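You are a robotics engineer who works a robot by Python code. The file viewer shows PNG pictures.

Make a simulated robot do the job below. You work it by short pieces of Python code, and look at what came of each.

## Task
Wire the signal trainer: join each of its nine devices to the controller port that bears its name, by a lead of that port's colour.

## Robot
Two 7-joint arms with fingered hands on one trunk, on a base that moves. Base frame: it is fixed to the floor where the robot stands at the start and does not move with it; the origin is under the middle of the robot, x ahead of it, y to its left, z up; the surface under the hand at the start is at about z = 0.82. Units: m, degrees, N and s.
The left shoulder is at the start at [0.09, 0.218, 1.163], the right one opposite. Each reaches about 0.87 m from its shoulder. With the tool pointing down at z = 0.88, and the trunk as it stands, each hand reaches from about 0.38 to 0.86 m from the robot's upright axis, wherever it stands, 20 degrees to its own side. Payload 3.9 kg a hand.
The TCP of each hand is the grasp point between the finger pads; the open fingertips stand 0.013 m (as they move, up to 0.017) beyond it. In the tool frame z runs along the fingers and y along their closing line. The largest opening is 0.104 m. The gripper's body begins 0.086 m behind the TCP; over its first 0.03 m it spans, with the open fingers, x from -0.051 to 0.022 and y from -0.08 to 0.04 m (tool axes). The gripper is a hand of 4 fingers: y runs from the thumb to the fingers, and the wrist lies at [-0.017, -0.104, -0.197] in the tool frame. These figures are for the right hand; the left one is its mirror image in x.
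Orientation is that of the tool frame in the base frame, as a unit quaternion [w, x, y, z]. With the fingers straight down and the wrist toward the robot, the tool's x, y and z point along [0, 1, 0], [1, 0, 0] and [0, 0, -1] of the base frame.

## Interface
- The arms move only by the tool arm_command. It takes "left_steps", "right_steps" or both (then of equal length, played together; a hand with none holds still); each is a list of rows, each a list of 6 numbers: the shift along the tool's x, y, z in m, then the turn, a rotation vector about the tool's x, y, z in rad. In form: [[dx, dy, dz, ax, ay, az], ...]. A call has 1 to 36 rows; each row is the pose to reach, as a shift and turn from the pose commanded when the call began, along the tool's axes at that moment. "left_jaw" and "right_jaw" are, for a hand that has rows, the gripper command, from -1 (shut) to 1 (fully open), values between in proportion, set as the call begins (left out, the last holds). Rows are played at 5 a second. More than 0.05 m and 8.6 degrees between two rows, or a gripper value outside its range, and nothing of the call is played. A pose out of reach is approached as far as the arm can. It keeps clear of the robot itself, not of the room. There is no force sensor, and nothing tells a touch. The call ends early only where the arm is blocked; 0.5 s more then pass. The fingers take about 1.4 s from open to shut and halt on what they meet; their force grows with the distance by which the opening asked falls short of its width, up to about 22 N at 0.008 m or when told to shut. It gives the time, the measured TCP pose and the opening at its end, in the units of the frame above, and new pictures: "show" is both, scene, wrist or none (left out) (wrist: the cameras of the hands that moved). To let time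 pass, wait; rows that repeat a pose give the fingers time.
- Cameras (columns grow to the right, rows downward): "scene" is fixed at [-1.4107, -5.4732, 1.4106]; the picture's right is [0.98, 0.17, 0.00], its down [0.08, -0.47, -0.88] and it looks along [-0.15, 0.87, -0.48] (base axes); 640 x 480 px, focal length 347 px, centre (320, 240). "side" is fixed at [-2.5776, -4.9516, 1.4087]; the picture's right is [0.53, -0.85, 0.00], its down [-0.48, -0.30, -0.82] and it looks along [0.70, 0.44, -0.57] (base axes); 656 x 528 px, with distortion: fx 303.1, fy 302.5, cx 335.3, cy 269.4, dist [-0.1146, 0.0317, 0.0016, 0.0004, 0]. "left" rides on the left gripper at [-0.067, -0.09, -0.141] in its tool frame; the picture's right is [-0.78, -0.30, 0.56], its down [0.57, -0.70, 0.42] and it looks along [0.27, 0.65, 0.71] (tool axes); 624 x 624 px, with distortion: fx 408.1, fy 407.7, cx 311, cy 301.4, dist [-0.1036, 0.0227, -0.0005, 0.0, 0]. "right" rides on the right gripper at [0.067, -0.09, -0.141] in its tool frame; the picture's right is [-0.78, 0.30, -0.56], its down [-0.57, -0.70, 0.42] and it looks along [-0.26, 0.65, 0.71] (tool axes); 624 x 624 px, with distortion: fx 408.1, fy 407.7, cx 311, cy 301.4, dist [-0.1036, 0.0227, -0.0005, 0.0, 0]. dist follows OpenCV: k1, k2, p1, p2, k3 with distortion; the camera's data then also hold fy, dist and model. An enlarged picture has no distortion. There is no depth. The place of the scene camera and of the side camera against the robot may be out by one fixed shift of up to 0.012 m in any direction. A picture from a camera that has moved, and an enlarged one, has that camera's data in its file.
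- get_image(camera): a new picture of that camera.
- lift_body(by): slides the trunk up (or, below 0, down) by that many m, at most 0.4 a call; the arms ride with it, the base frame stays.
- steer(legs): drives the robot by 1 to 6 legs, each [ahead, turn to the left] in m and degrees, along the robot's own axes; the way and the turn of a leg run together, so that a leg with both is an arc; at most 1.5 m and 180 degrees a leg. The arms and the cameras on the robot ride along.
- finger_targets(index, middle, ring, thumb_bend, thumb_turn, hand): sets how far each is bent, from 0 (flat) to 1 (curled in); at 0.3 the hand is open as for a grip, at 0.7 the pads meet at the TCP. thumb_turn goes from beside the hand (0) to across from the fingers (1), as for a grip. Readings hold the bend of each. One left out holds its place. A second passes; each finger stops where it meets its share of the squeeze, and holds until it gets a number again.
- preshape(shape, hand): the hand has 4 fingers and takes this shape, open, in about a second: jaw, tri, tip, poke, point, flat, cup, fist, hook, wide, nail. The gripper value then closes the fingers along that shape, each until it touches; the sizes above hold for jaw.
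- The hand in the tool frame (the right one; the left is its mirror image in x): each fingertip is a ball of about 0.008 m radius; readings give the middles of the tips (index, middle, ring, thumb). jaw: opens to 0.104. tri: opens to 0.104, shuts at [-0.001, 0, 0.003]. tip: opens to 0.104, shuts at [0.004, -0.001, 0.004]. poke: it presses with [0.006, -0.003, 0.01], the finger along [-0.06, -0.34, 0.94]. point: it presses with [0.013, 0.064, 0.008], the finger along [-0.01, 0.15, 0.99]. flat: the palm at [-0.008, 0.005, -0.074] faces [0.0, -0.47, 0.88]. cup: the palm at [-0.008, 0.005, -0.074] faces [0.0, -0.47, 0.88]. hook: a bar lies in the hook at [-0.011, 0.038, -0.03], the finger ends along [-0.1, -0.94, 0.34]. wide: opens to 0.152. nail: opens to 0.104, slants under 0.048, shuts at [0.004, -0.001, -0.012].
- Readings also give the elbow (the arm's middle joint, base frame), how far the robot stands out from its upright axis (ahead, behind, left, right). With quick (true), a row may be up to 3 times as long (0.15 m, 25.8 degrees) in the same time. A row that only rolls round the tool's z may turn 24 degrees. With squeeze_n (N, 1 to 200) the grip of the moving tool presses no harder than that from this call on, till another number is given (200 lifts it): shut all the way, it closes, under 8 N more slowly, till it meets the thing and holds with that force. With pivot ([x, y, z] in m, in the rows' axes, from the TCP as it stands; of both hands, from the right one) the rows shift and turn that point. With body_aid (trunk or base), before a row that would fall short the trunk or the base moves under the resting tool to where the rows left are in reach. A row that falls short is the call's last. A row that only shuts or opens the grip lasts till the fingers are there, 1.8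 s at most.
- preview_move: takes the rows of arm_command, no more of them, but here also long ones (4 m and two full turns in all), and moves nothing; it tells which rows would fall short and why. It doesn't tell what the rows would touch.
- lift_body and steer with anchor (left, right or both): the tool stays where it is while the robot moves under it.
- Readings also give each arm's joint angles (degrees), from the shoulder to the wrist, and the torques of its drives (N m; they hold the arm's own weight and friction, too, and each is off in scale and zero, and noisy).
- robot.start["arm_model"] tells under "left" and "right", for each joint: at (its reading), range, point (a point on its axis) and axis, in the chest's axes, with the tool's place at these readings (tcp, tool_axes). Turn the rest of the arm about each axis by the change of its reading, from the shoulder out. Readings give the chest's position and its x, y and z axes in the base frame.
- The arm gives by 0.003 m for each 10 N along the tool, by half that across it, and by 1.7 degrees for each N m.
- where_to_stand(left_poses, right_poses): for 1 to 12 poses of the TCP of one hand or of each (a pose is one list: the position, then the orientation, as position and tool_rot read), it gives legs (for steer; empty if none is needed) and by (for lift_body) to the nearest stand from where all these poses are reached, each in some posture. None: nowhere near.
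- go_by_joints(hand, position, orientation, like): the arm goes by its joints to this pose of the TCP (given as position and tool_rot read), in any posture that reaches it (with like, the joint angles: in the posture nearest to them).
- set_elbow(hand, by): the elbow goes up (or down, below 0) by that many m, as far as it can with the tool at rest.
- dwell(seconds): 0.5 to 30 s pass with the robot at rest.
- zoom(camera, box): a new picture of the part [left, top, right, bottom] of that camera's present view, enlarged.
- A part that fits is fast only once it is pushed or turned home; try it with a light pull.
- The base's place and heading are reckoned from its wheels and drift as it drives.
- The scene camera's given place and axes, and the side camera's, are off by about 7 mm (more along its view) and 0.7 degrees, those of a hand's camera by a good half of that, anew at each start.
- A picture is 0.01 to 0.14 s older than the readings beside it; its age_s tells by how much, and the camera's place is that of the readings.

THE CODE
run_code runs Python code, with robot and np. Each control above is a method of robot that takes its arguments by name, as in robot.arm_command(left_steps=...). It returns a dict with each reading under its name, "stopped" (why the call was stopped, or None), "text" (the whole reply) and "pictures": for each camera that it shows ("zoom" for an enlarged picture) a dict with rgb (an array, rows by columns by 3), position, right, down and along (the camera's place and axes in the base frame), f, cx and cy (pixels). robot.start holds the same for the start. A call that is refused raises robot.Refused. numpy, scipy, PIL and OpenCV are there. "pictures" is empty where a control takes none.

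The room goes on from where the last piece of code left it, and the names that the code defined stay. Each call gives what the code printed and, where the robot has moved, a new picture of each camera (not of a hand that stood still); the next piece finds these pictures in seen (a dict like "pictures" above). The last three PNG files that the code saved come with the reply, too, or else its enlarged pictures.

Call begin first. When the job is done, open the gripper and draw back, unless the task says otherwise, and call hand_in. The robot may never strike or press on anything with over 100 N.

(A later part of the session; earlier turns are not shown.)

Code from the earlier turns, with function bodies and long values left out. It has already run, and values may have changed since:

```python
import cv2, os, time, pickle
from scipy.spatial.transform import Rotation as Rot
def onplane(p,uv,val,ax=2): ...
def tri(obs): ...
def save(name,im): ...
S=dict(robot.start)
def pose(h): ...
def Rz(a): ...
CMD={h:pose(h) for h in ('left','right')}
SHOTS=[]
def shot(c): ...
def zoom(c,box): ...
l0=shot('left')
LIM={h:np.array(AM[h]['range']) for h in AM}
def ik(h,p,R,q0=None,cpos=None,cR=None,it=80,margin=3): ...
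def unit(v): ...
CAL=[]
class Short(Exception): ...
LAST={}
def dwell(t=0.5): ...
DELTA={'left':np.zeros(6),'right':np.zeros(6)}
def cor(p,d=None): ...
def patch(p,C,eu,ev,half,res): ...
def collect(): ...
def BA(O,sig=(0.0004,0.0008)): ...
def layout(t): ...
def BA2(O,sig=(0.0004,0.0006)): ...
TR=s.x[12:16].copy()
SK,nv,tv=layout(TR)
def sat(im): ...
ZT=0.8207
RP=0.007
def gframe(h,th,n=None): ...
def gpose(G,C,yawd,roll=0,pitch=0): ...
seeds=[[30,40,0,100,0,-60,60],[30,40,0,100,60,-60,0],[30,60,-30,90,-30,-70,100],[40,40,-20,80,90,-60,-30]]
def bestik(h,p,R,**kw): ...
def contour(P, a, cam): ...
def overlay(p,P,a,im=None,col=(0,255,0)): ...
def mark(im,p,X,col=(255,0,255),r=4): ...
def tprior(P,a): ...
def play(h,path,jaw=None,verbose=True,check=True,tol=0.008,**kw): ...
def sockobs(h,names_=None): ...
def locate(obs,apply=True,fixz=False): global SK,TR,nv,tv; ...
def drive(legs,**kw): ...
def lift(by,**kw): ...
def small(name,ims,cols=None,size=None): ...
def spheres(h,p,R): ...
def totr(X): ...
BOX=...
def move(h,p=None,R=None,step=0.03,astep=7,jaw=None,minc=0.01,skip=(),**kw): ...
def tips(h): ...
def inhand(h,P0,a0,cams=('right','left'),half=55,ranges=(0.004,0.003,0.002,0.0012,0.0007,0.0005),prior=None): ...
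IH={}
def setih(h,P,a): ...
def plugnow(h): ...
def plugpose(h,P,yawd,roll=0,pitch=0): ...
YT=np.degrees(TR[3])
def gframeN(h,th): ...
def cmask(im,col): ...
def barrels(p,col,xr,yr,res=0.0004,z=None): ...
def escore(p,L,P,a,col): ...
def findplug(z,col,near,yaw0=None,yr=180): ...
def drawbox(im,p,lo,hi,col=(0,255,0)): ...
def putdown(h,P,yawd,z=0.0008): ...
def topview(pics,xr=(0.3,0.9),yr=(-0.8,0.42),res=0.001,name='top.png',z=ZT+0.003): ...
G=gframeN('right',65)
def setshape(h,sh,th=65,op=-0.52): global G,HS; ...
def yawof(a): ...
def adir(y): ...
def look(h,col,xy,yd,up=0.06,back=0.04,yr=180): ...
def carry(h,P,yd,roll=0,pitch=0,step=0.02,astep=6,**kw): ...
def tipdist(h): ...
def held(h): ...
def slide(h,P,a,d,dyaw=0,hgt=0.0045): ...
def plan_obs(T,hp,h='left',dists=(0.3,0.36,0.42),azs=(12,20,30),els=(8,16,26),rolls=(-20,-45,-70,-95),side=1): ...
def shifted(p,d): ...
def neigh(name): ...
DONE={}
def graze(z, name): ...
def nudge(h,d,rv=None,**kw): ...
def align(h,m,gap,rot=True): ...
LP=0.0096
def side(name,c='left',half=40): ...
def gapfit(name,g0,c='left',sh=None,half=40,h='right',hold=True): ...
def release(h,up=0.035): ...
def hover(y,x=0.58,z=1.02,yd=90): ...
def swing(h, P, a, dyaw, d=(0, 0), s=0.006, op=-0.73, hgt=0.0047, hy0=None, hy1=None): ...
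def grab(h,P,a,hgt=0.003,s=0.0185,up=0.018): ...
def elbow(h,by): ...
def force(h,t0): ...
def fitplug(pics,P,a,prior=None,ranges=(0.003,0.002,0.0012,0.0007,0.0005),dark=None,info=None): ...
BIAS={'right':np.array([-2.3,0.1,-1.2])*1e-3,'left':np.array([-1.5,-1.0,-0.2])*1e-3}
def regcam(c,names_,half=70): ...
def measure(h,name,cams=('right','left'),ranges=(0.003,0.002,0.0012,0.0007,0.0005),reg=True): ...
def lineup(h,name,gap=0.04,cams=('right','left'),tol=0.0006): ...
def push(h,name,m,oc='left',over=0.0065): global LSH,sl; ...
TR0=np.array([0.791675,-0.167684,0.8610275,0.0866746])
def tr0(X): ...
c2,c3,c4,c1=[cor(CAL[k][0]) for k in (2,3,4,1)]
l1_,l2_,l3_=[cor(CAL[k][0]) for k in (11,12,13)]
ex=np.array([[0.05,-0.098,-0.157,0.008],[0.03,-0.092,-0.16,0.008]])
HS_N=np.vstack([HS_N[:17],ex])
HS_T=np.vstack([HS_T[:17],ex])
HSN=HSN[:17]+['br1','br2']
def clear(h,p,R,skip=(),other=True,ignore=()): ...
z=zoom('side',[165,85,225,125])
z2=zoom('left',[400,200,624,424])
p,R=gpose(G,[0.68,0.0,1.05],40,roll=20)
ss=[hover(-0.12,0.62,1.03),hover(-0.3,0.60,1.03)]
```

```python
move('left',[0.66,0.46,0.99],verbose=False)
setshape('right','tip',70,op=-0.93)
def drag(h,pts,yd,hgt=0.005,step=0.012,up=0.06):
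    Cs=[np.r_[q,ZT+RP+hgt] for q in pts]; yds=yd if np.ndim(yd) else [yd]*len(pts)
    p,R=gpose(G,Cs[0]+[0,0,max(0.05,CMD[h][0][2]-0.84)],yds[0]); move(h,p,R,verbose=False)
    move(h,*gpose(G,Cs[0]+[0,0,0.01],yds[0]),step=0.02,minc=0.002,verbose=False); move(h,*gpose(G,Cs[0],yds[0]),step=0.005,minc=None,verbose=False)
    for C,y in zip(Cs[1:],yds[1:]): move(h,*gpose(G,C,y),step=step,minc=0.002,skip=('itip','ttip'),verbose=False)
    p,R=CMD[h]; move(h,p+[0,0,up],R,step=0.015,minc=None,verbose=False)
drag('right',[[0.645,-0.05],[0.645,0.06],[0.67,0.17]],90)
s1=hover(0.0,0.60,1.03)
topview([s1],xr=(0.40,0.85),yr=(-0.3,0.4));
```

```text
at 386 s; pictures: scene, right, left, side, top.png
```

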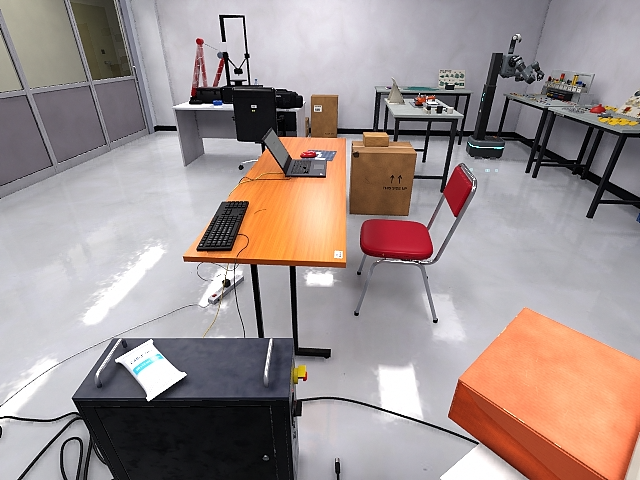

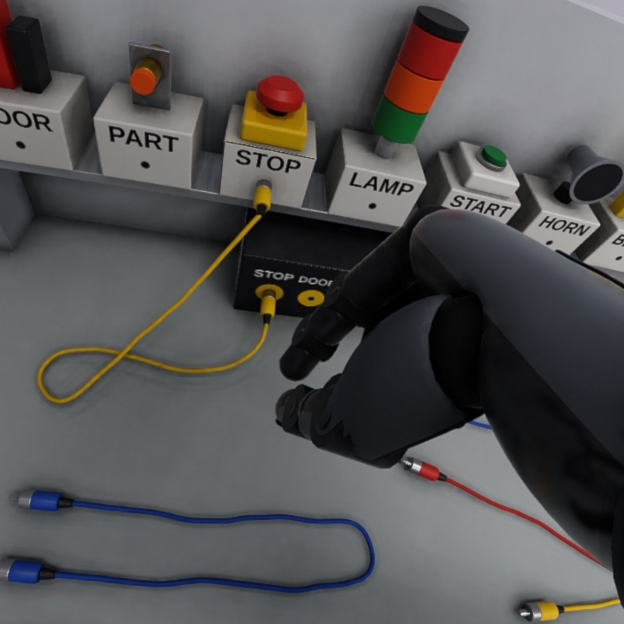

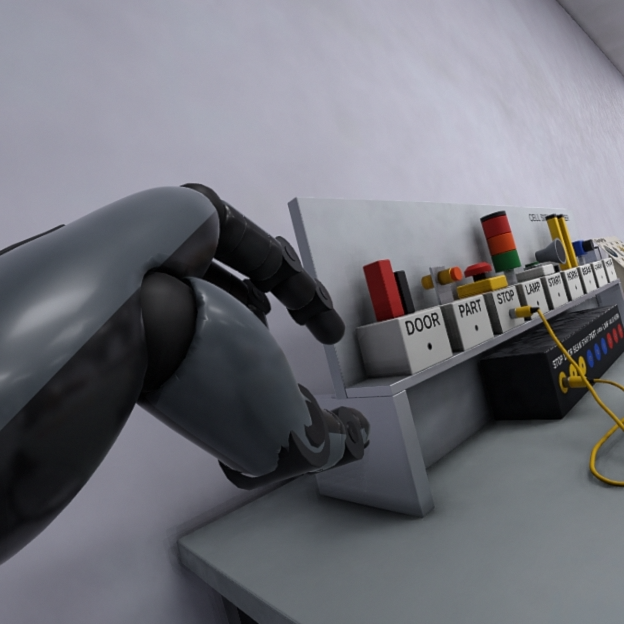

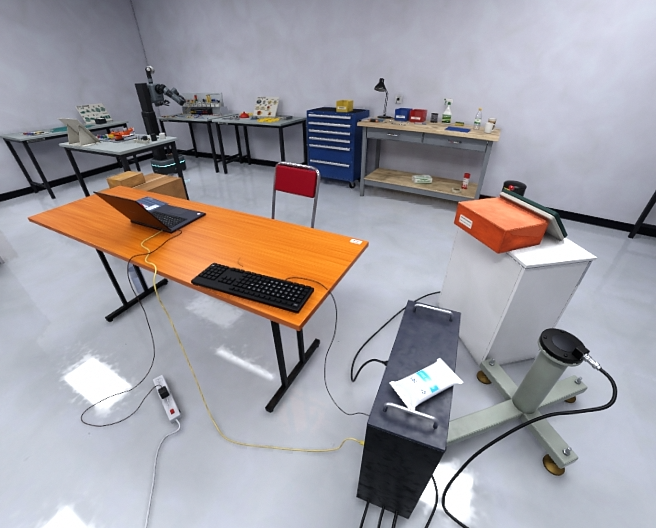

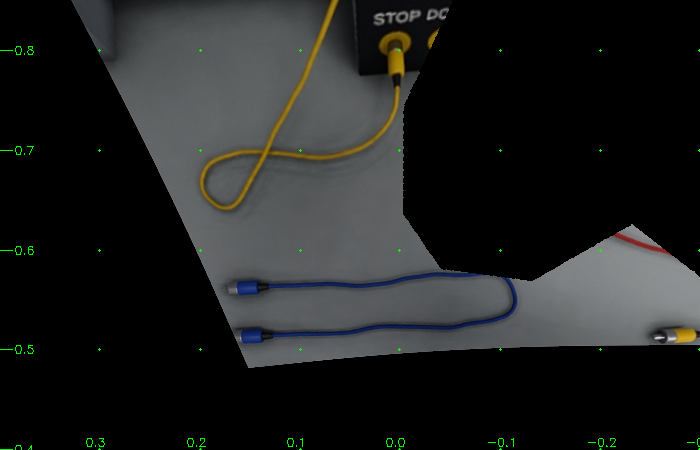

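```python
p=cor(CAL[9][0])
for z in (0.2,0.3): print(z,[onplane(p,uv,z)[:2] for uv in ((520,532),(545,622),(560,536))])
print('table corner',onplane(p,(370,575),ZT),onplane(p,(622,487),ZT),onplane(p,(235,185),ZT))
def margin(h,q): return float(np.min(np.minimum(q-LIM[h][:,0],LIM[h][:,1]-q)))
def reach(h,p,R,bx,cz,hd=0,by=0):
    sd=seeds+[[10,20,-60,110,-10,-75,100]] if h=='right' else [[30,40,0,100,0,-60,60],[20,40,-10,100,60,-60,0],[10,20,-60,110,-10,-75,100]]
    out=[ik(h,p,R,q0=s0,cpos=[bx,by,cz],cR=Rz(hd),it=45) for s0 in sd]; out=[o for o in out if o[1]<0.002 and o[2][3][2]>0.92]
    if not out: return None
    o=max(out,key=lambda o:margin(h,o[0])); return o[0].round().astype(int),o[2][3].round(2)
G=gframeN('right',66)
for bx,cz in ((0.12,1.25),(0.12,1.37),(0.0,1.25)):
    print(bx,cz)
    for C,y in (([0.385,0.247],97),([0.41,0.33],93),([0.515,0.14],94),([0.46,-0.28],97),([0.46,-0.475],93)):
        print(' ',C,reach('right',*gpose(G,C+[0.83],y),bx,cz))
```

```text
0.2 [array([0.1598, 0.2057]), array([-0.0553,  0.2223]), array([0.1287, 0.1172])]
0.3 [array([0.189, 0.206]), array([-0.0083,  0.2212]), array([0.1604, 0.1248])]
table corner [0.3279 0.4129 0.8207] [0.3614 0.0767 0.8207] [1.004  0.4633 0.8207]
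0.12 1.25
  [0.385, 0.247] (array([  9,  -3, -88,  90, -30, -79, 110]), array([ 0.23, -0.18,  0.97]))
  [0.41, 0.33] None
  [0.515, 0.14] (array([ 15,  13, -73, 101, -18, -72, 102]), array([ 0.28, -0.26,  0.97]))
  [0.46, -0.28] (array([-38,  78, -25, 125,  -7, -16,  98]), array([ 0.1 , -0.5 ,  1.19]))
  [0.46, -0.475] (array([-33,  30,  26, 112,  67, -60,  -6]), array([ 0.05, -0.37,  1.04]))
0.12 1.37
  [0.385, 0.247] (array([  6,  -6, -88,  66, -37, -61, 122]), array([ 0.22, -0.16,  1.09]))
  [0.41, 0.33] None
  [0.515, 0.14] (array([ 12,   9, -75,  77, -26, -54, 113]), array([ 0.26, -0.24,  1.09]))
  [0.46, -0.28] (array([-24,  60, -39, 100, -25,  -8, 105]), array([ 0.11, -0.46,  1.22]))
  [0.46, -0.475] (array([-24,  68, -33,  79,  -2,  16,  92]), array([ 0.13, -0.48,  1.25]))
0.0 1.25
  [0.385, 0.247] (array([ 23,  -4, -78,  83, -16, -72, 106]), array([ 0.18, -0.17,  0.99]))
  [0.41, 0.33] (array([ 41, -20, -85,  57,  -3, -69, 121]), array([ 0.23, -0.08,  1.05]))
  [0.515, 0.14] (array([ 28,   9, -65,  86,  -5, -63,  97]), array([ 0.22, -0.23,  1.  ]))
  [0.46, -0.28] (array([ -5,  75, -41, 116,  21, -23,  81]), array([ 0.08, -0.5 ,  1.16]))
  [0.46, -0.475] (array([  8,  92, -62,  93,  22,  10,  95]), array([ 0.1 , -0.51,  1.24]))
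at 386 s; pictures: none, as the robot has not moved
```

```python
IH['right']=(np.array([0.0186,-0.0072,-0.0035]),unit([0.92,-0.24,0.31]))
for bx,cz,hd in ((0.12,1.30,20),(0.12,1.30,35),(0.17,1.30,35)):
    print(bx,cz,hd)
    for C,y in (([0.385,0.247],97),([0.41,0.33],93),([0.515,0.14],94),([0.46,-0.28],97)):
        print(' ',C,reach('right',*gpose(G,C+[0.83],y),bx,cz,hd))
    for n,ro in (('pDOOR',20),('pBEAM',38),('pLAMP',14),('dDOOR',30),('dPART',30)):
        print(' ',n,reach('right',*plugpose('right',SK[n],YT,ro),bx,cz,hd))
```

```text
0.12 1.3 20
  [0.385, 0.247] (array([  4,   6, -79,  91, -35, -78, 122]), array([ 0.29, -0.18,  1.01]))
  [0.41, 0.33] (array([ 14,  -9, -77,  71, -29, -78, 127]), array([ 0.3 , -0.09,  1.03]))
  [0.515, 0.14] (array([ -1,  22, -60, 104, -29, -67, 110]), array([ 0.3 , -0.26,  1.02]))
  [0.46, -0.28] (array([-56,   4,  16, 128,  49, -44,  -3]), array([ 0.04, -0.26,  1.12]))
  pDOOR (array([ 22,   3,  -9,  75, -12, -99, 139]), array([ 0.39, -0.14,  1.04]))
  pBEAM (array([ 15,  13,  -4,  86,  12, -94, 135]), array([ 0.38, -0.2 ,  1.04]))
  pLAMP (array([ 16,   7,  16,  78, -22, -89, 113]), array([ 0.38, -0.18,  1.03]))
  dDOOR (array([ 62, -12, -10,  35,   0, -94, 158]), array([0.46, 0.01, 1.18]))
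  dPART (array([  45,  -11,   -1,   61,  -14, -103,  144]), array([ 0.43, -0.03,  1.11]))
0.12 1.3 35
  [0.385, 0.247] (array([ -7,  10, -68,  98, -43, -79, 123]), array([ 0.3 , -0.18,  1.01]))
  [0.41, 0.33] (array([  9,   0, -68,  81, -32, -83, 129]), array([ 0.34, -0.09,  1.02]))
  [0.515, 0.14] (array([-25,  11, -39, 109, -40, -59,  99]), array([ 0.23, -0.23,  1.03]))
  [0.46, -0.28] (array([-61, -12,  32, 127,  62, -48, -17]), array([ 0.07, -0.21,  1.13]))
  pDOOR (array([ 13,  -4,  17,  87, -27, -97, 126]), array([ 0.37, -0.08,  1.02]))
  pBEAM (array([ -1,  22,   7,  99,  19, -95, 138]), array([ 0.39, -0.22,  1.03]))
  pLAMP (array([  9,   4,  39,  87, -26, -88, 104]), array([ 0.39, -0.13,  1.02]))
  dDOOR (array([  45,  -11,   12,   61,  -23, -103,  147]), array([0.44, 0.05, 1.11]))
  dPART (array([  37,  -13,   21,   78,  -30, -105,  132]), array([0.42, 0.03, 1.08]))
0.17 1.3 35
  [0.385, 0.247] (array([-10,   8, -73,  95, -47, -82, 126]), array([ 0.33, -0.17,  1.01]))
  [0.41, 0.33] (array([  6,  -3, -72,  80, -36, -86, 132]), array([ 0.36, -0.08,  1.02]))
  [0.515, 0.14] (array([-30,  12, -45, 111, -48, -59, 105]), array([ 0.26, -0.24,  1.04]))
  [0.46, -0.28] None
  pDOOR (array([  4,  -8,  12,  97, -29, -99, 127]), array([ 0.38, -0.09,  1.02]))
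  pBEAM (array([ -9,  18,   6, 109,  16, -96, 140]), array([ 0.39, -0.23,  1.03]))
  pLAMP (array([ -3,   4,  30,  99, -19, -92, 109]), array([ 0.38, -0.17,  1.01]))
  dDOOR (array([  71,   47,  -83,   91,   76,  -82, -158]), array([ 0.65, -0.1 ,  1.27]))
  dPART (array([  62,   64,  -78,  107,   72,  -81, -160]), array([ 0.65, -0.19,  1.27]))
at 386 s; pictures: none, as the robot has not moved
```

```python
print('wall corner',onplane(cor(l0),(222,548),0.0),onplane(cor(l0),(240,622),0.0))
move('left',[0.62,0.36,1.03],verbose=False)
lift(0.04)
drive([[0,28]],anchor='both')
print(pose('left')[0],pose('right')[0],S['right_joint angles'],S['left_joint angles'])
def reloc(cams=('right',)):
    obs=[]
    for c in cams: obs+=[(p,n,uv) for p,n,uv in sockobs(c,[n for n in SK if n not in DONE])]
    if len(obs)<3: raise Short('too few sockets')
    locate(obs); BIAS['right']=np.zeros(3); BIAS['left']=np.zeros(3); save('a.png',np.zeros((8,8,3),np.uint8))
reloc(('right','left'))
```

```text
wall corner [0.9277 1.2917 0.    ] [0.655  1.2647 0.    ]
chest [0.1228, -0.0002, 1.2959] None
base [0.1213, -0.0038, 22.2] None [0.1217, -0.0, 1.2958]
[0.6193 0.361  1.069 ] [ 0.5992 -0.0029  1.0732] [-2.8, 9.6, -23.2, 143.8, -15.0, -104.0, 60.5] [22.2, 31.2, 0.4, 81.1, 121.7, -71.6, -57.0]
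locate n 8 rms 0.25 change mm [2.25 4.11 1.61 5.37]
at 394 s; pictures: scene, right, left, side, a.png
```

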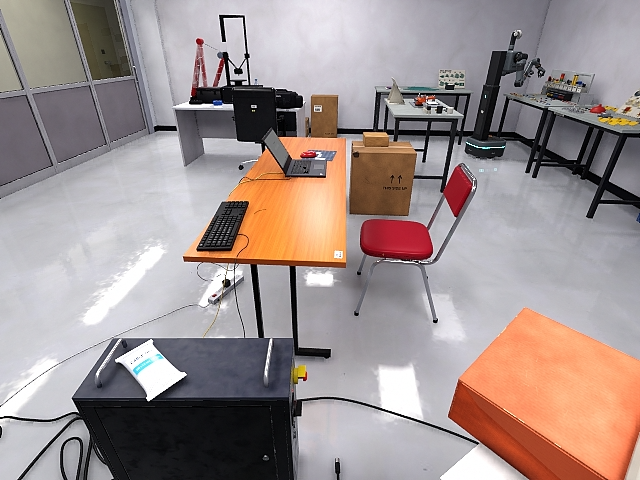

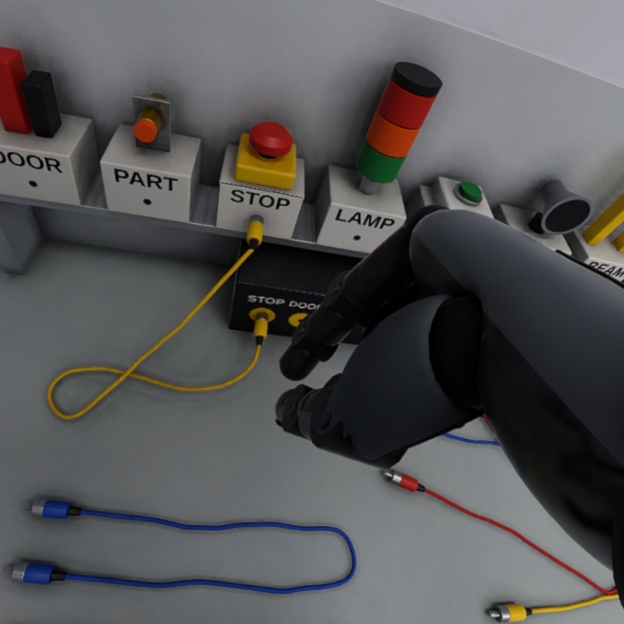

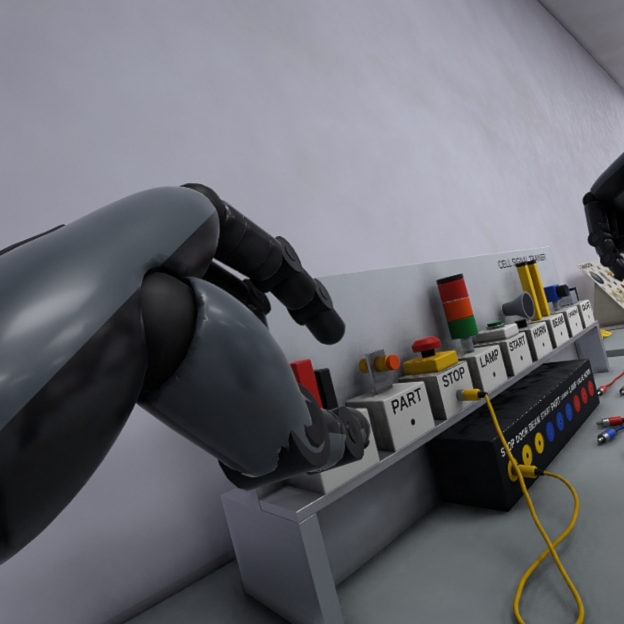

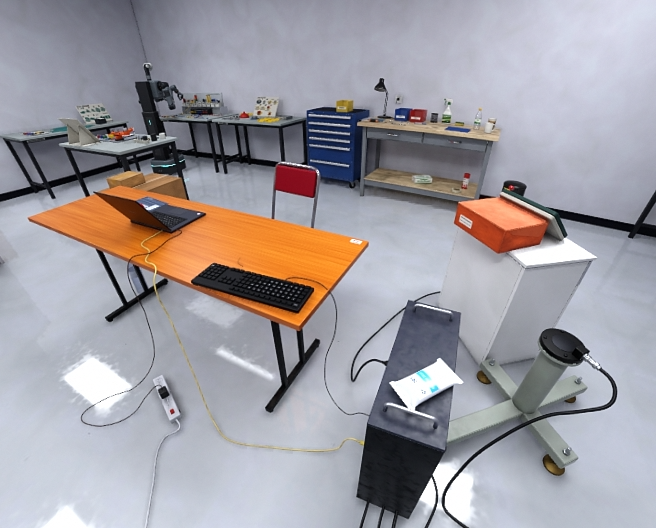

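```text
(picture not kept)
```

```python
move('left',[0.58,0.56,1.08],verbose=False)
setshape('right','tip',64,op=-0.55)
p,R=gpose(G,[0.56,0.1,0.97],95); move('right',p,R)
p,R=gpose(G,[0.43,0.19,0.93],97); move('right',p,R); dwell(); s1=shot('right')
topview([s1],xr=(0.3,0.62),yr=(0.1,0.44),res=0.0005);
```

```text
Traceback (most recent call last):
  File "code58", line 2, in <module>
    move('left',[0.58,0.56,1.08],verbose=False)
    ~~~~^^^^^^^^^^^^^^^^^^^^^^^^^^^^^^^^^^^^^^^
  File "code18", line 30, in move
    return play(h,path,jaw=jaw,**kw)
  File "code16", line 12, in play
    if not t.startswith('every row is in reach'): raise Short('preview: '+t)
                                                  ^^^^^^^^^^^^^^^^^^^^^^^^^^
Short: preview: left hand would fall short: row 7 (row 7: the arm is stretched; short by 0.021 m and 0.0 degrees; the last pose is in reach with the trunk moved by -0.05 m; with body_aid the robot looks for a place from which the rows are in reach)
left fingertips at the last pose, as now bent (base frame): [[0.587, 0.546, 1.099], [0.57, 0.603, 1.096], [0.579, 0.622, 1.09], [0.567, 0.564, 1.058]]
at 394 s; pictures: scene, side
```

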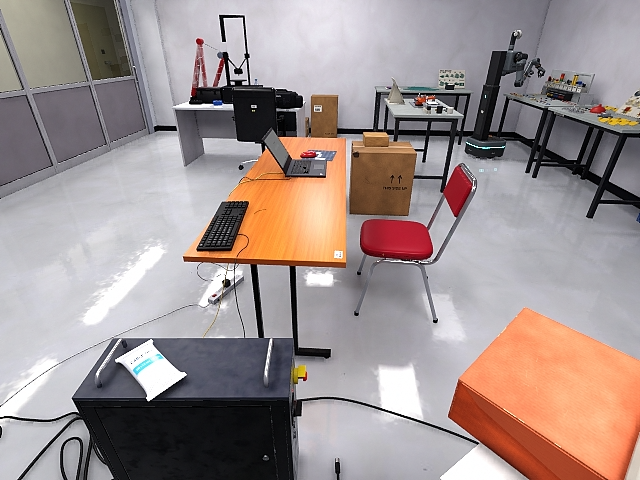

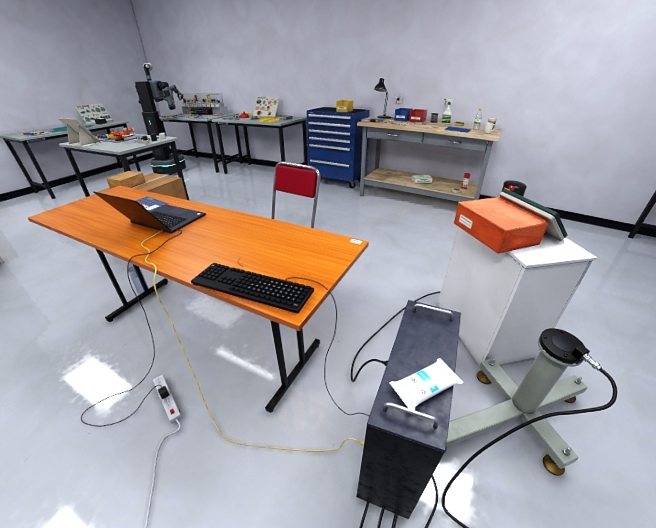

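```python
move('left',[0.54,0.50,1.10],verbose=False)
setshape('right','tip',64,op=-0.55)
p,R=gpose(G,[0.58,0.1,0.97],95); move('right',p,R)
p,R=gpose(G,[0.43,0.19,0.93],97); move('right',p,R); dwell(); s1=shot('right')
topview([s1],xr=(0.3,0.62),yr=(0.1,0.44),res=0.0005);
```

```text
right at [0.5802 0.0944 0.9682] err mm [ 0.7 -0.4 -2.6] deg [ 0.  -0.2 -0.2] w 0.0236 q [-8.9, 12.9, -37.3, 129.0, -18.8, -80.4, 76.4] elbow z 1.0075
right at [0.4313 0.1841 0.9282] err mm [ 1.6 -0.7 -2.6] deg [ 0.1 -0.1 -0.1] w 0.0236 q [-9.7, 11.9, -66.0, 120.0, -38.9, -83.0, 99.2] elbow z 1.0109
at 400 s; pictures: scene, right, left, side, top.png
```

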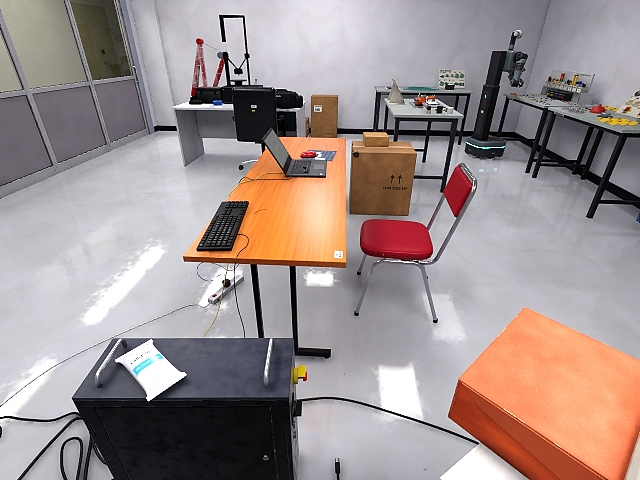

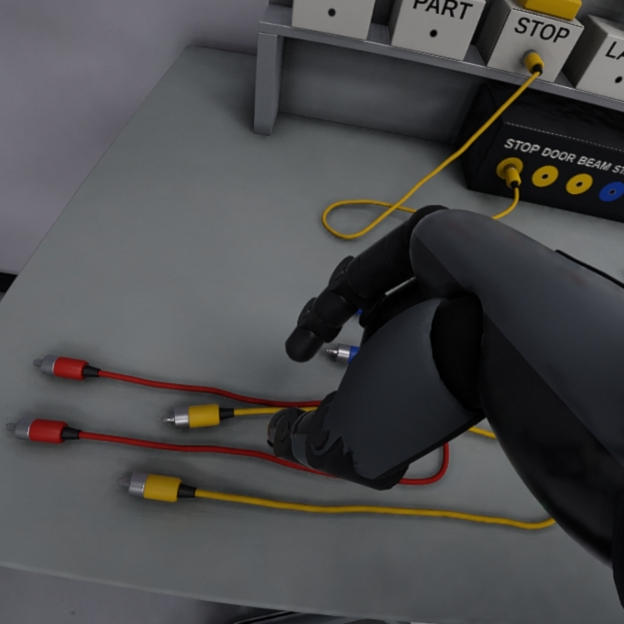

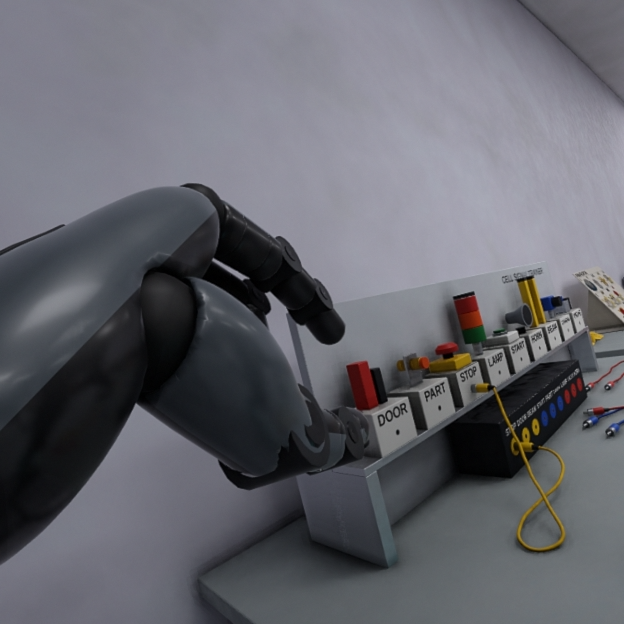

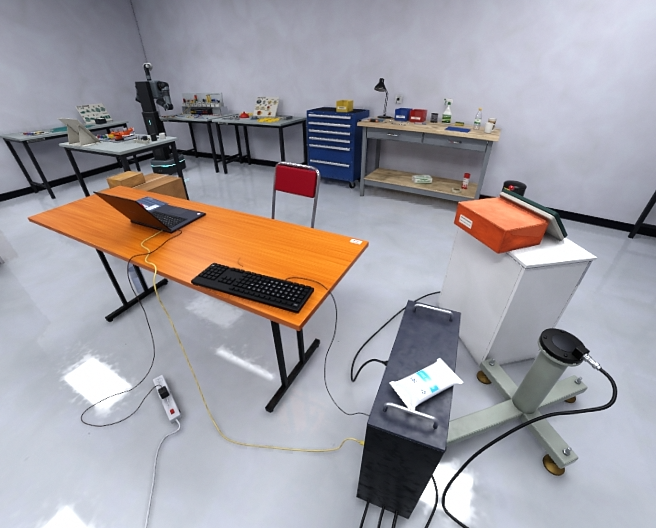

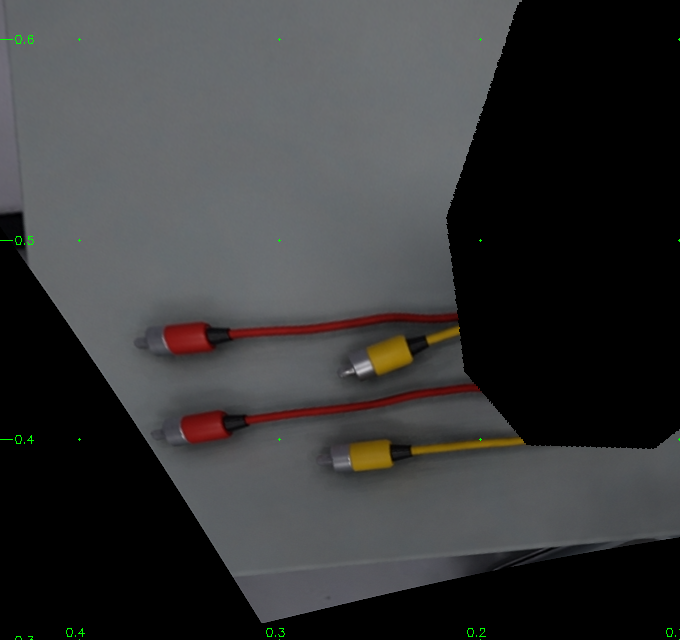

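```python
P,a=look('right','y',[0.388,0.255],95); ims=[LAST['look']]
slide('right',P,a,[-0.014,0.0])
move('right',CMD['right'][0]+[0,-0.03,0.03],verbose=False)
setshape('right','nail',65)
P,a=look('right','y',[0.374,0.255],95,back=0.04,up=0.05); ims.append(LAST['look']); ims.append(SHOTS[-1]['rgb'])
grab('right',P,a)
small('a.png',ims,size=400)
```

```text
found [0.3901 0.2714 0.828 ] yaw 96.0 pitch -0.2 inl 72 76
slid, w 0.0119 z err -0.00029166616369202814
found [0.3746 0.2711 0.8278] yaw 99.9 pitch -0.8 inl 69 76
grab err [-0.2  0.9  0. ] w 0.0076 0.0061 tipdist 25.9
at 420 s; pictures: scene, right, side, a.png
```

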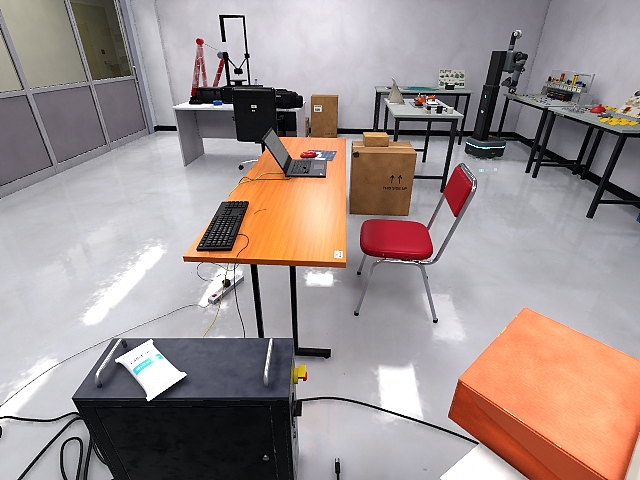

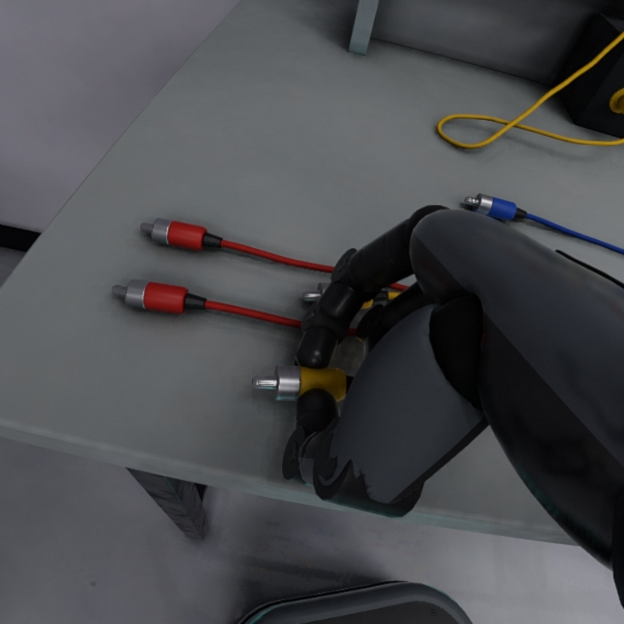

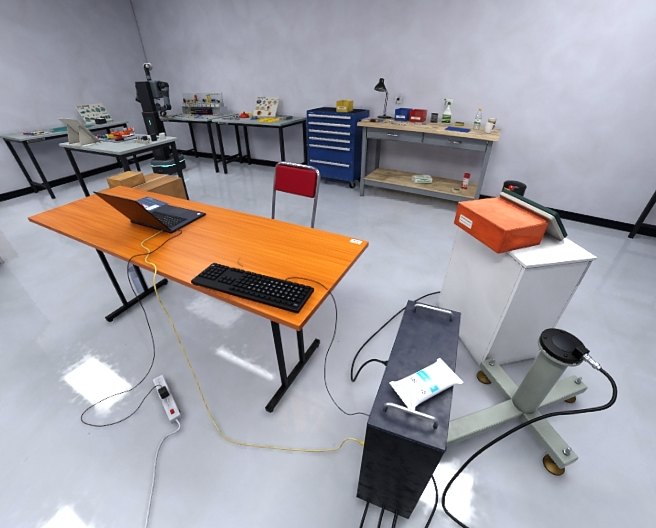

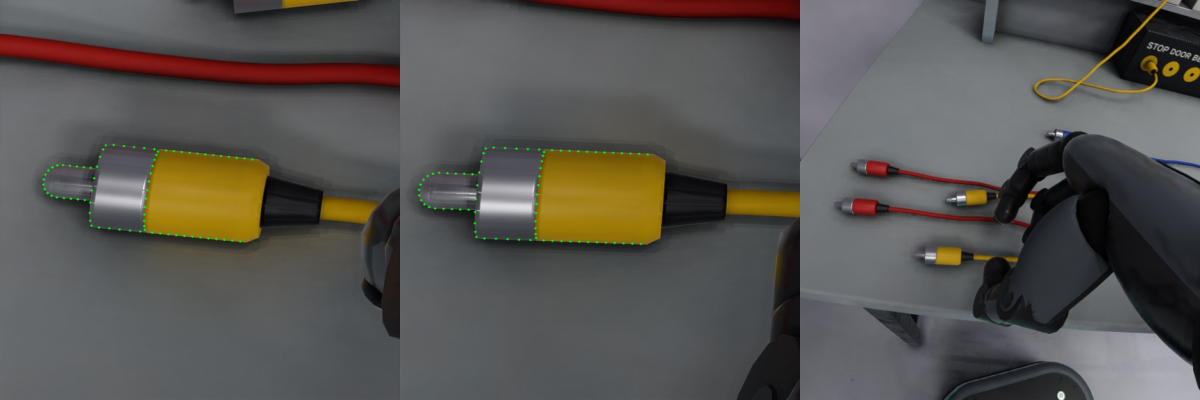

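```python
def rolls(name,rs=(10,15,20,25,30,35,40,45)):
    for ro in rs:
        p,R=plugpose('right',SK[name]+nv*0.003,YT,ro); c=clear('right',p,R,skip=('itip','ttip','tip_','idip'),other=False); cs=spheres('right',p,R)
        print(ro,c,end='; ')
    print()
def approach(name,roll,gap=0.04,obs=True,**kw):
    global YT
    YT=np.degrees(TR[3])
    carry('right',SK[name]-nv*(gap+0.04)+[0,0,0.025],YT,roll=roll,verbose=False)
    carry('right',SK[name]-nv*(gap+LP),YT,roll=roll); held('right')
    if obs:
        ob=plan_obs(SK[name],plugpose('right',SK[name]-nv*0.02,YT,roll=roll),**kw)
        p0=CMD['left'][0]
        if np.linalg.norm(p0-ob[0])>0.12: move('left',ob[0]+[-0.02,0.02,0.05],ob[1],verbose=False)
        move('left',*ob)
    dwell(); return lineup('right',name,gap)
IH['right']=(np.array([0.0186,-0.0072,-0.0035]),unit([0.915,-0.245,0.33]))
rolls('pDOOR')
carry('right',[0.43,0.26,0.96],90,roll=5,verbose=False)
carry('right',[0.60,0.12,1.03],65,roll=15); held('right')
carry('right',[0.69,-0.06,0.98],25,roll=20)
m=approach('pDOOR',20,dists=(0.42,0.47),azs=(25,32),els=(14,20))
```

```text
10 (-0.0018, 'cam', 'stopb'); 15 (0.0013, 'cam', 'stopb'); 20 (0.0067, 'cam', 'stopb'); 25 (0.0078, 'cam', 'lamp'); 30 (-0.0023, 'cam', 'lamp'); 35 (-0.0032, 'cam', 'lamp'); 40 (-0.0031, 'cam', 'lamp'); 45 (-0.0029, 'cam', 'lamp'); 
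right at [0.5926 0.1034 1.0192] err mm [-0.  -0.6 -0.7] deg [ 0.1  0.2 -0.2] w 0.0042 q [8.8, -6.2, -31.1, 118.3, -25.7, -115.4, 89.4] elbow z 1.0164
right at [ 0.6736 -0.0669  0.9704] err mm [-0.1 -0.2  0.4] deg [-0.   0.1  0.2] w 0.0042 q [6.0, -1.1, -6.6, 115.6, -21.8, -114.6, 107.3] elbow z 1.0119
right at [ 0.7146 -0.041   0.8497] err mm [ 0.  -2.2 -1.1] deg [-0.3  0.1  0.1] w 0.0039 q [10.7, 0.1, -9.0, 89.1, -18.3, -102.0, 137.5] elbow z 1.0157
obs [  1.73   0.42  25.    14.   -20.  ] [0.7088 0.2111 0.9021] [ 43.  10. -13.  41. 105. -68. -77.] [0.3089 0.3327 1.106 ]
left at [0.7075 0.2122 0.9008] err mm [-1.3  1.1 -1.3] deg [-0.  0. -0.] w 0.0305 q [43.4, 10.3, -13.6, 40.2, 105.5, -68.3, -77.4] elbow z 1.1075
tip(depth,right,up) [-41.5    0.32   0.6 ] axis(r,u) [-2.7  3.5] inl 88 td 24.3 tool [18.7 -8.7 -5. ] [ 0.909 -0.307  0.282]  r:[-1.3  0.1 -0.3]2 l:[ 0.1 -0.1  0.5]1
tip(depth,right,up) [-40.05  -1.65   0.66] axis(r,u) [0.2 0.4] inl 88 td 24.3 tool [20.7 -7.  -3. ] [ 0.91  -0.305  0.28 ]  r:[-1.9  0.8 -0.2]2 l:[ 0.2 -0.1  0.5]1
tip(depth,right,up) [-39.8    0.29  -0.46] axis(r,u) [0.3 0.4] inl 88 td 24.3 tool [20.  -7.9 -3.5] [ 0.911 -0.303  0.28 ]  r:[-1.9  0.1 -0.4]2 l:[ 0.1 -0.1  0.5]1
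at 436 s; pictures: scene, right, left, side, a.png
```

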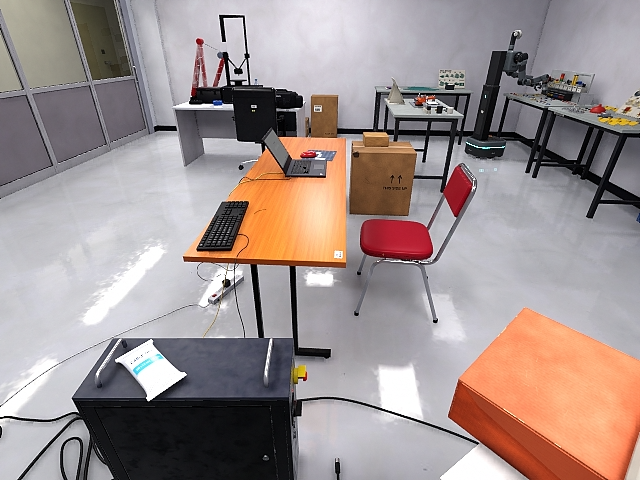

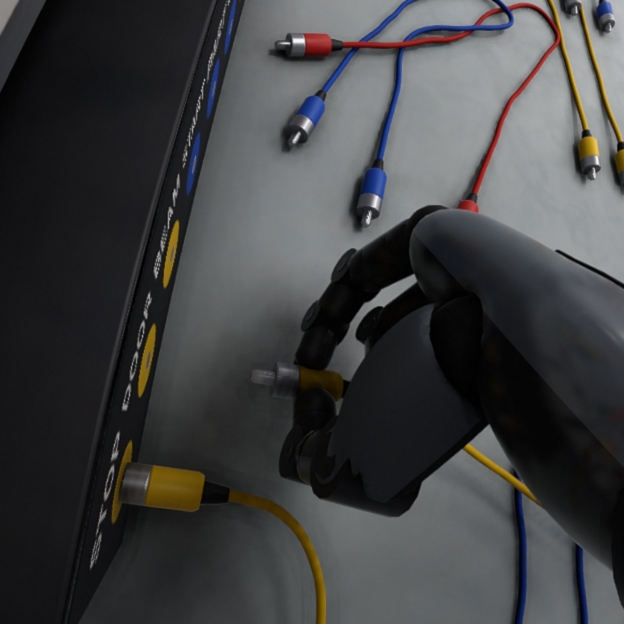

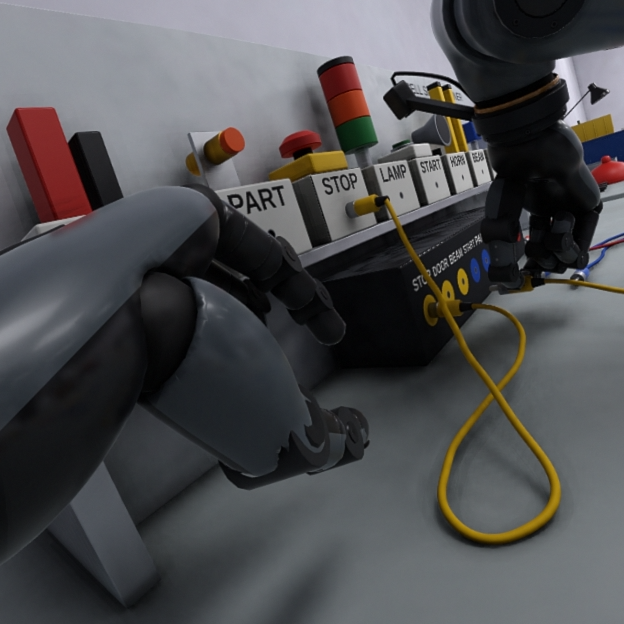

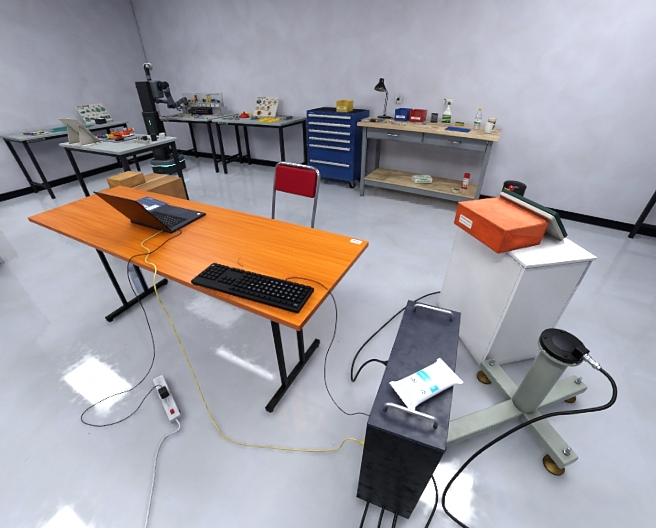

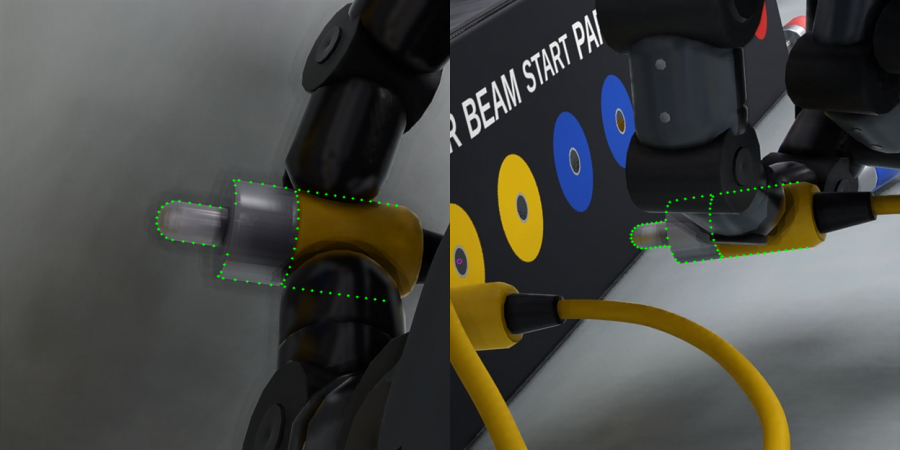

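```python
def homeclear(h,m,dr=0):
    p,R=CMD[h]; e=m[2]; Q=Rot.from_rotvec(nv*np.radians(dr)).as_matrix(); P=p+R@IH[h][0]
    return clear(h,P+Q@(p-P)+nv*(-e[0]+LP+0.002),Q@R,skip=('itip','ttip','tip_','idip'),other=False)
def bestroll(h,name,m,rs=range(-8,9,2),need=0.006):
    c=[(homeclear(h,m,d),d) for d in rs]; c0=homeclear(h,m); print('home clearance',c0,'best',max(c))
    if c0[0]<need and max(c)[0][0]>c0[0]+0.002:
        d=min([x for x in c if x[0][0]>=min(need,max(c)[0][0])],key=lambda x:abs(x[1]))[1]
        nudge(h,np.zeros(3),nv*np.radians(d),astep=3,minc=0.002); dwell(); m=lineup(h,name,-m[2][0])
    return m
def finish(name,col,m,oc='left'):
    m=bestroll('right',name,m); F,mv=push('right',name,m,oc)
    if F>-1.5 or mv<0.0085: raise Short('not latched?')
    release('right'); DONE[name]=col; dwell(); ims=LAST['pushims'][:2]+[side(name,oc)['rgb']]; small('a.png',ims,size=400)
finish('pDOOR','y',m)
```

```text
home clearance (0.0026, 'cam', 'stopb') best ((0.0077, 'cam', 'stopb'), 2)
tip(depth,right,up) [-39.56   0.93  -0.7 ] axis(r,u) [0.2 0.2] inl 90 td 24.3 tool [19.5 -8.4 -4.6] [ 0.91  -0.304  0.281]  r:[-1.1 -0.3 -0.1]2 l:[ 0.1 -0.1  0.5]1
tip(depth,right,up) [-40.52   0.07  -0.01] axis(r,u) [0.3 0.3] inl 90 td 24.3 tool [20.8 -9.4 -4.7] [ 0.911 -0.303  0.279]  r:[-2.2 -0.  -0.2]2 l:[ 0.1 -0.1  0.5]1
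3.5:1.5 F[ 5 -1  0] | 8.0:6.0 F[ 9 -1  0] | 12.0:7.2 F[14 -1 -2] | 14.5:10.9 F[11 -1 -1] | 16.1:11.1 F[14 -1 -2] | 10.6:10.6 F[ 3 -1  0] | 7.6:9.7 F[-3  0  0] | 10.1:9.8 F[ 3  0 -3]
at 456 s; pictures: scene, right, side, a.png
```

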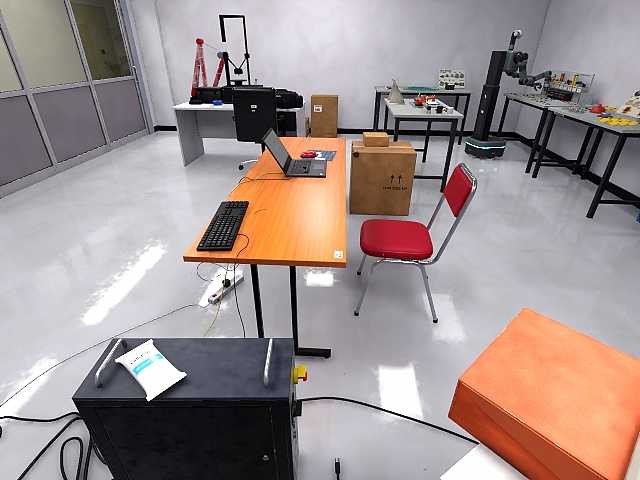

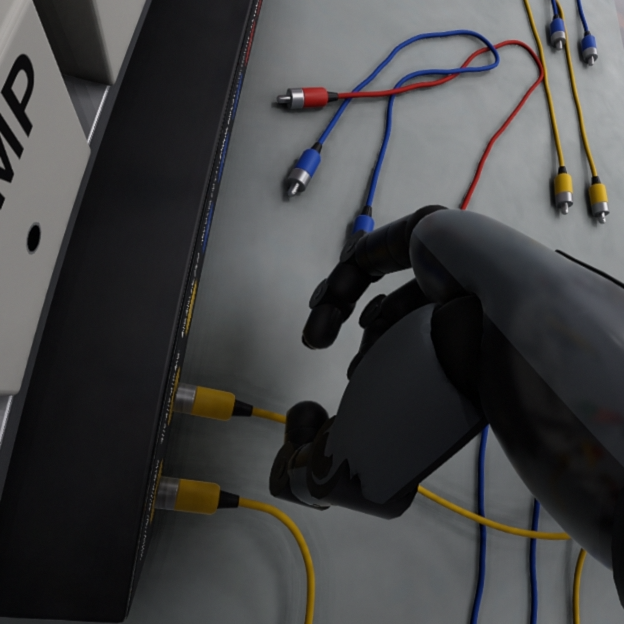

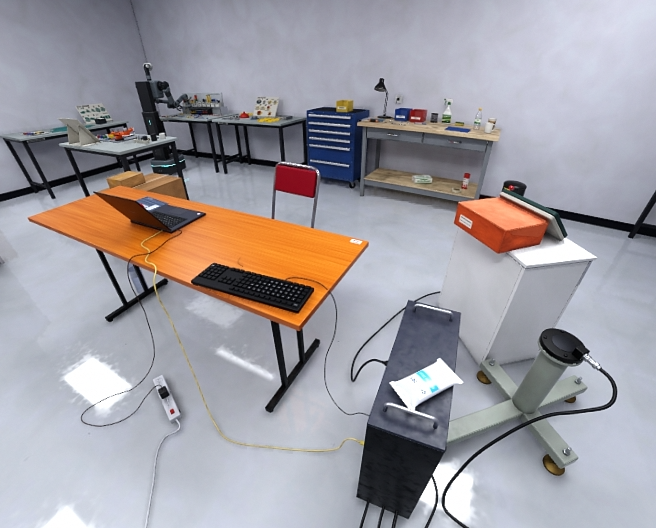

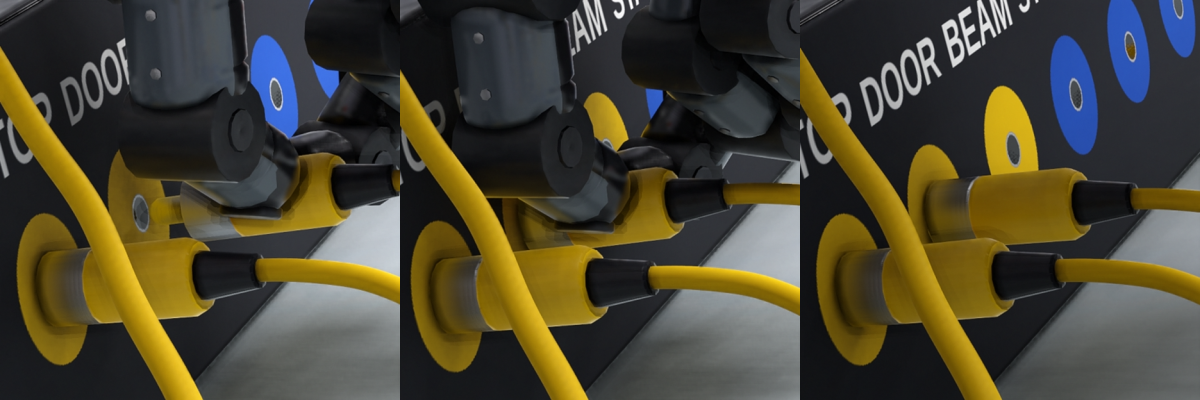

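```python
LPARK=([0.54,0.50,1.10],CMD['left'][1].copy())
def park(): 
    p0=CMD['left'][0]; move('left',[p0[0]-0.04,p0[1]+0.03,max(p0[2],1.0)],verbose=False); move('left',*LPARK,verbose=False)
def rise(z=0.99,yd=40,dx=-0.03,dy=-0.02,roll=15):
    p,R=CMD['right']; C=p+R@G[0]; move('right',*gpose(G,[C[0]+dx,C[1]+dy,max(z,C[2])],yd,roll=roll),verbose=False)
rise(); park()
s0=hover(0.05,0.58,0.98,90); s1=hover(0.17,0.46,0.94,95)
topview([s0,s1],xr=(0.3,0.82),yr=(-0.15,0.44),res=0.0008);
```

```text
at 468 s; pictures: scene, right, left, side, top.png
```

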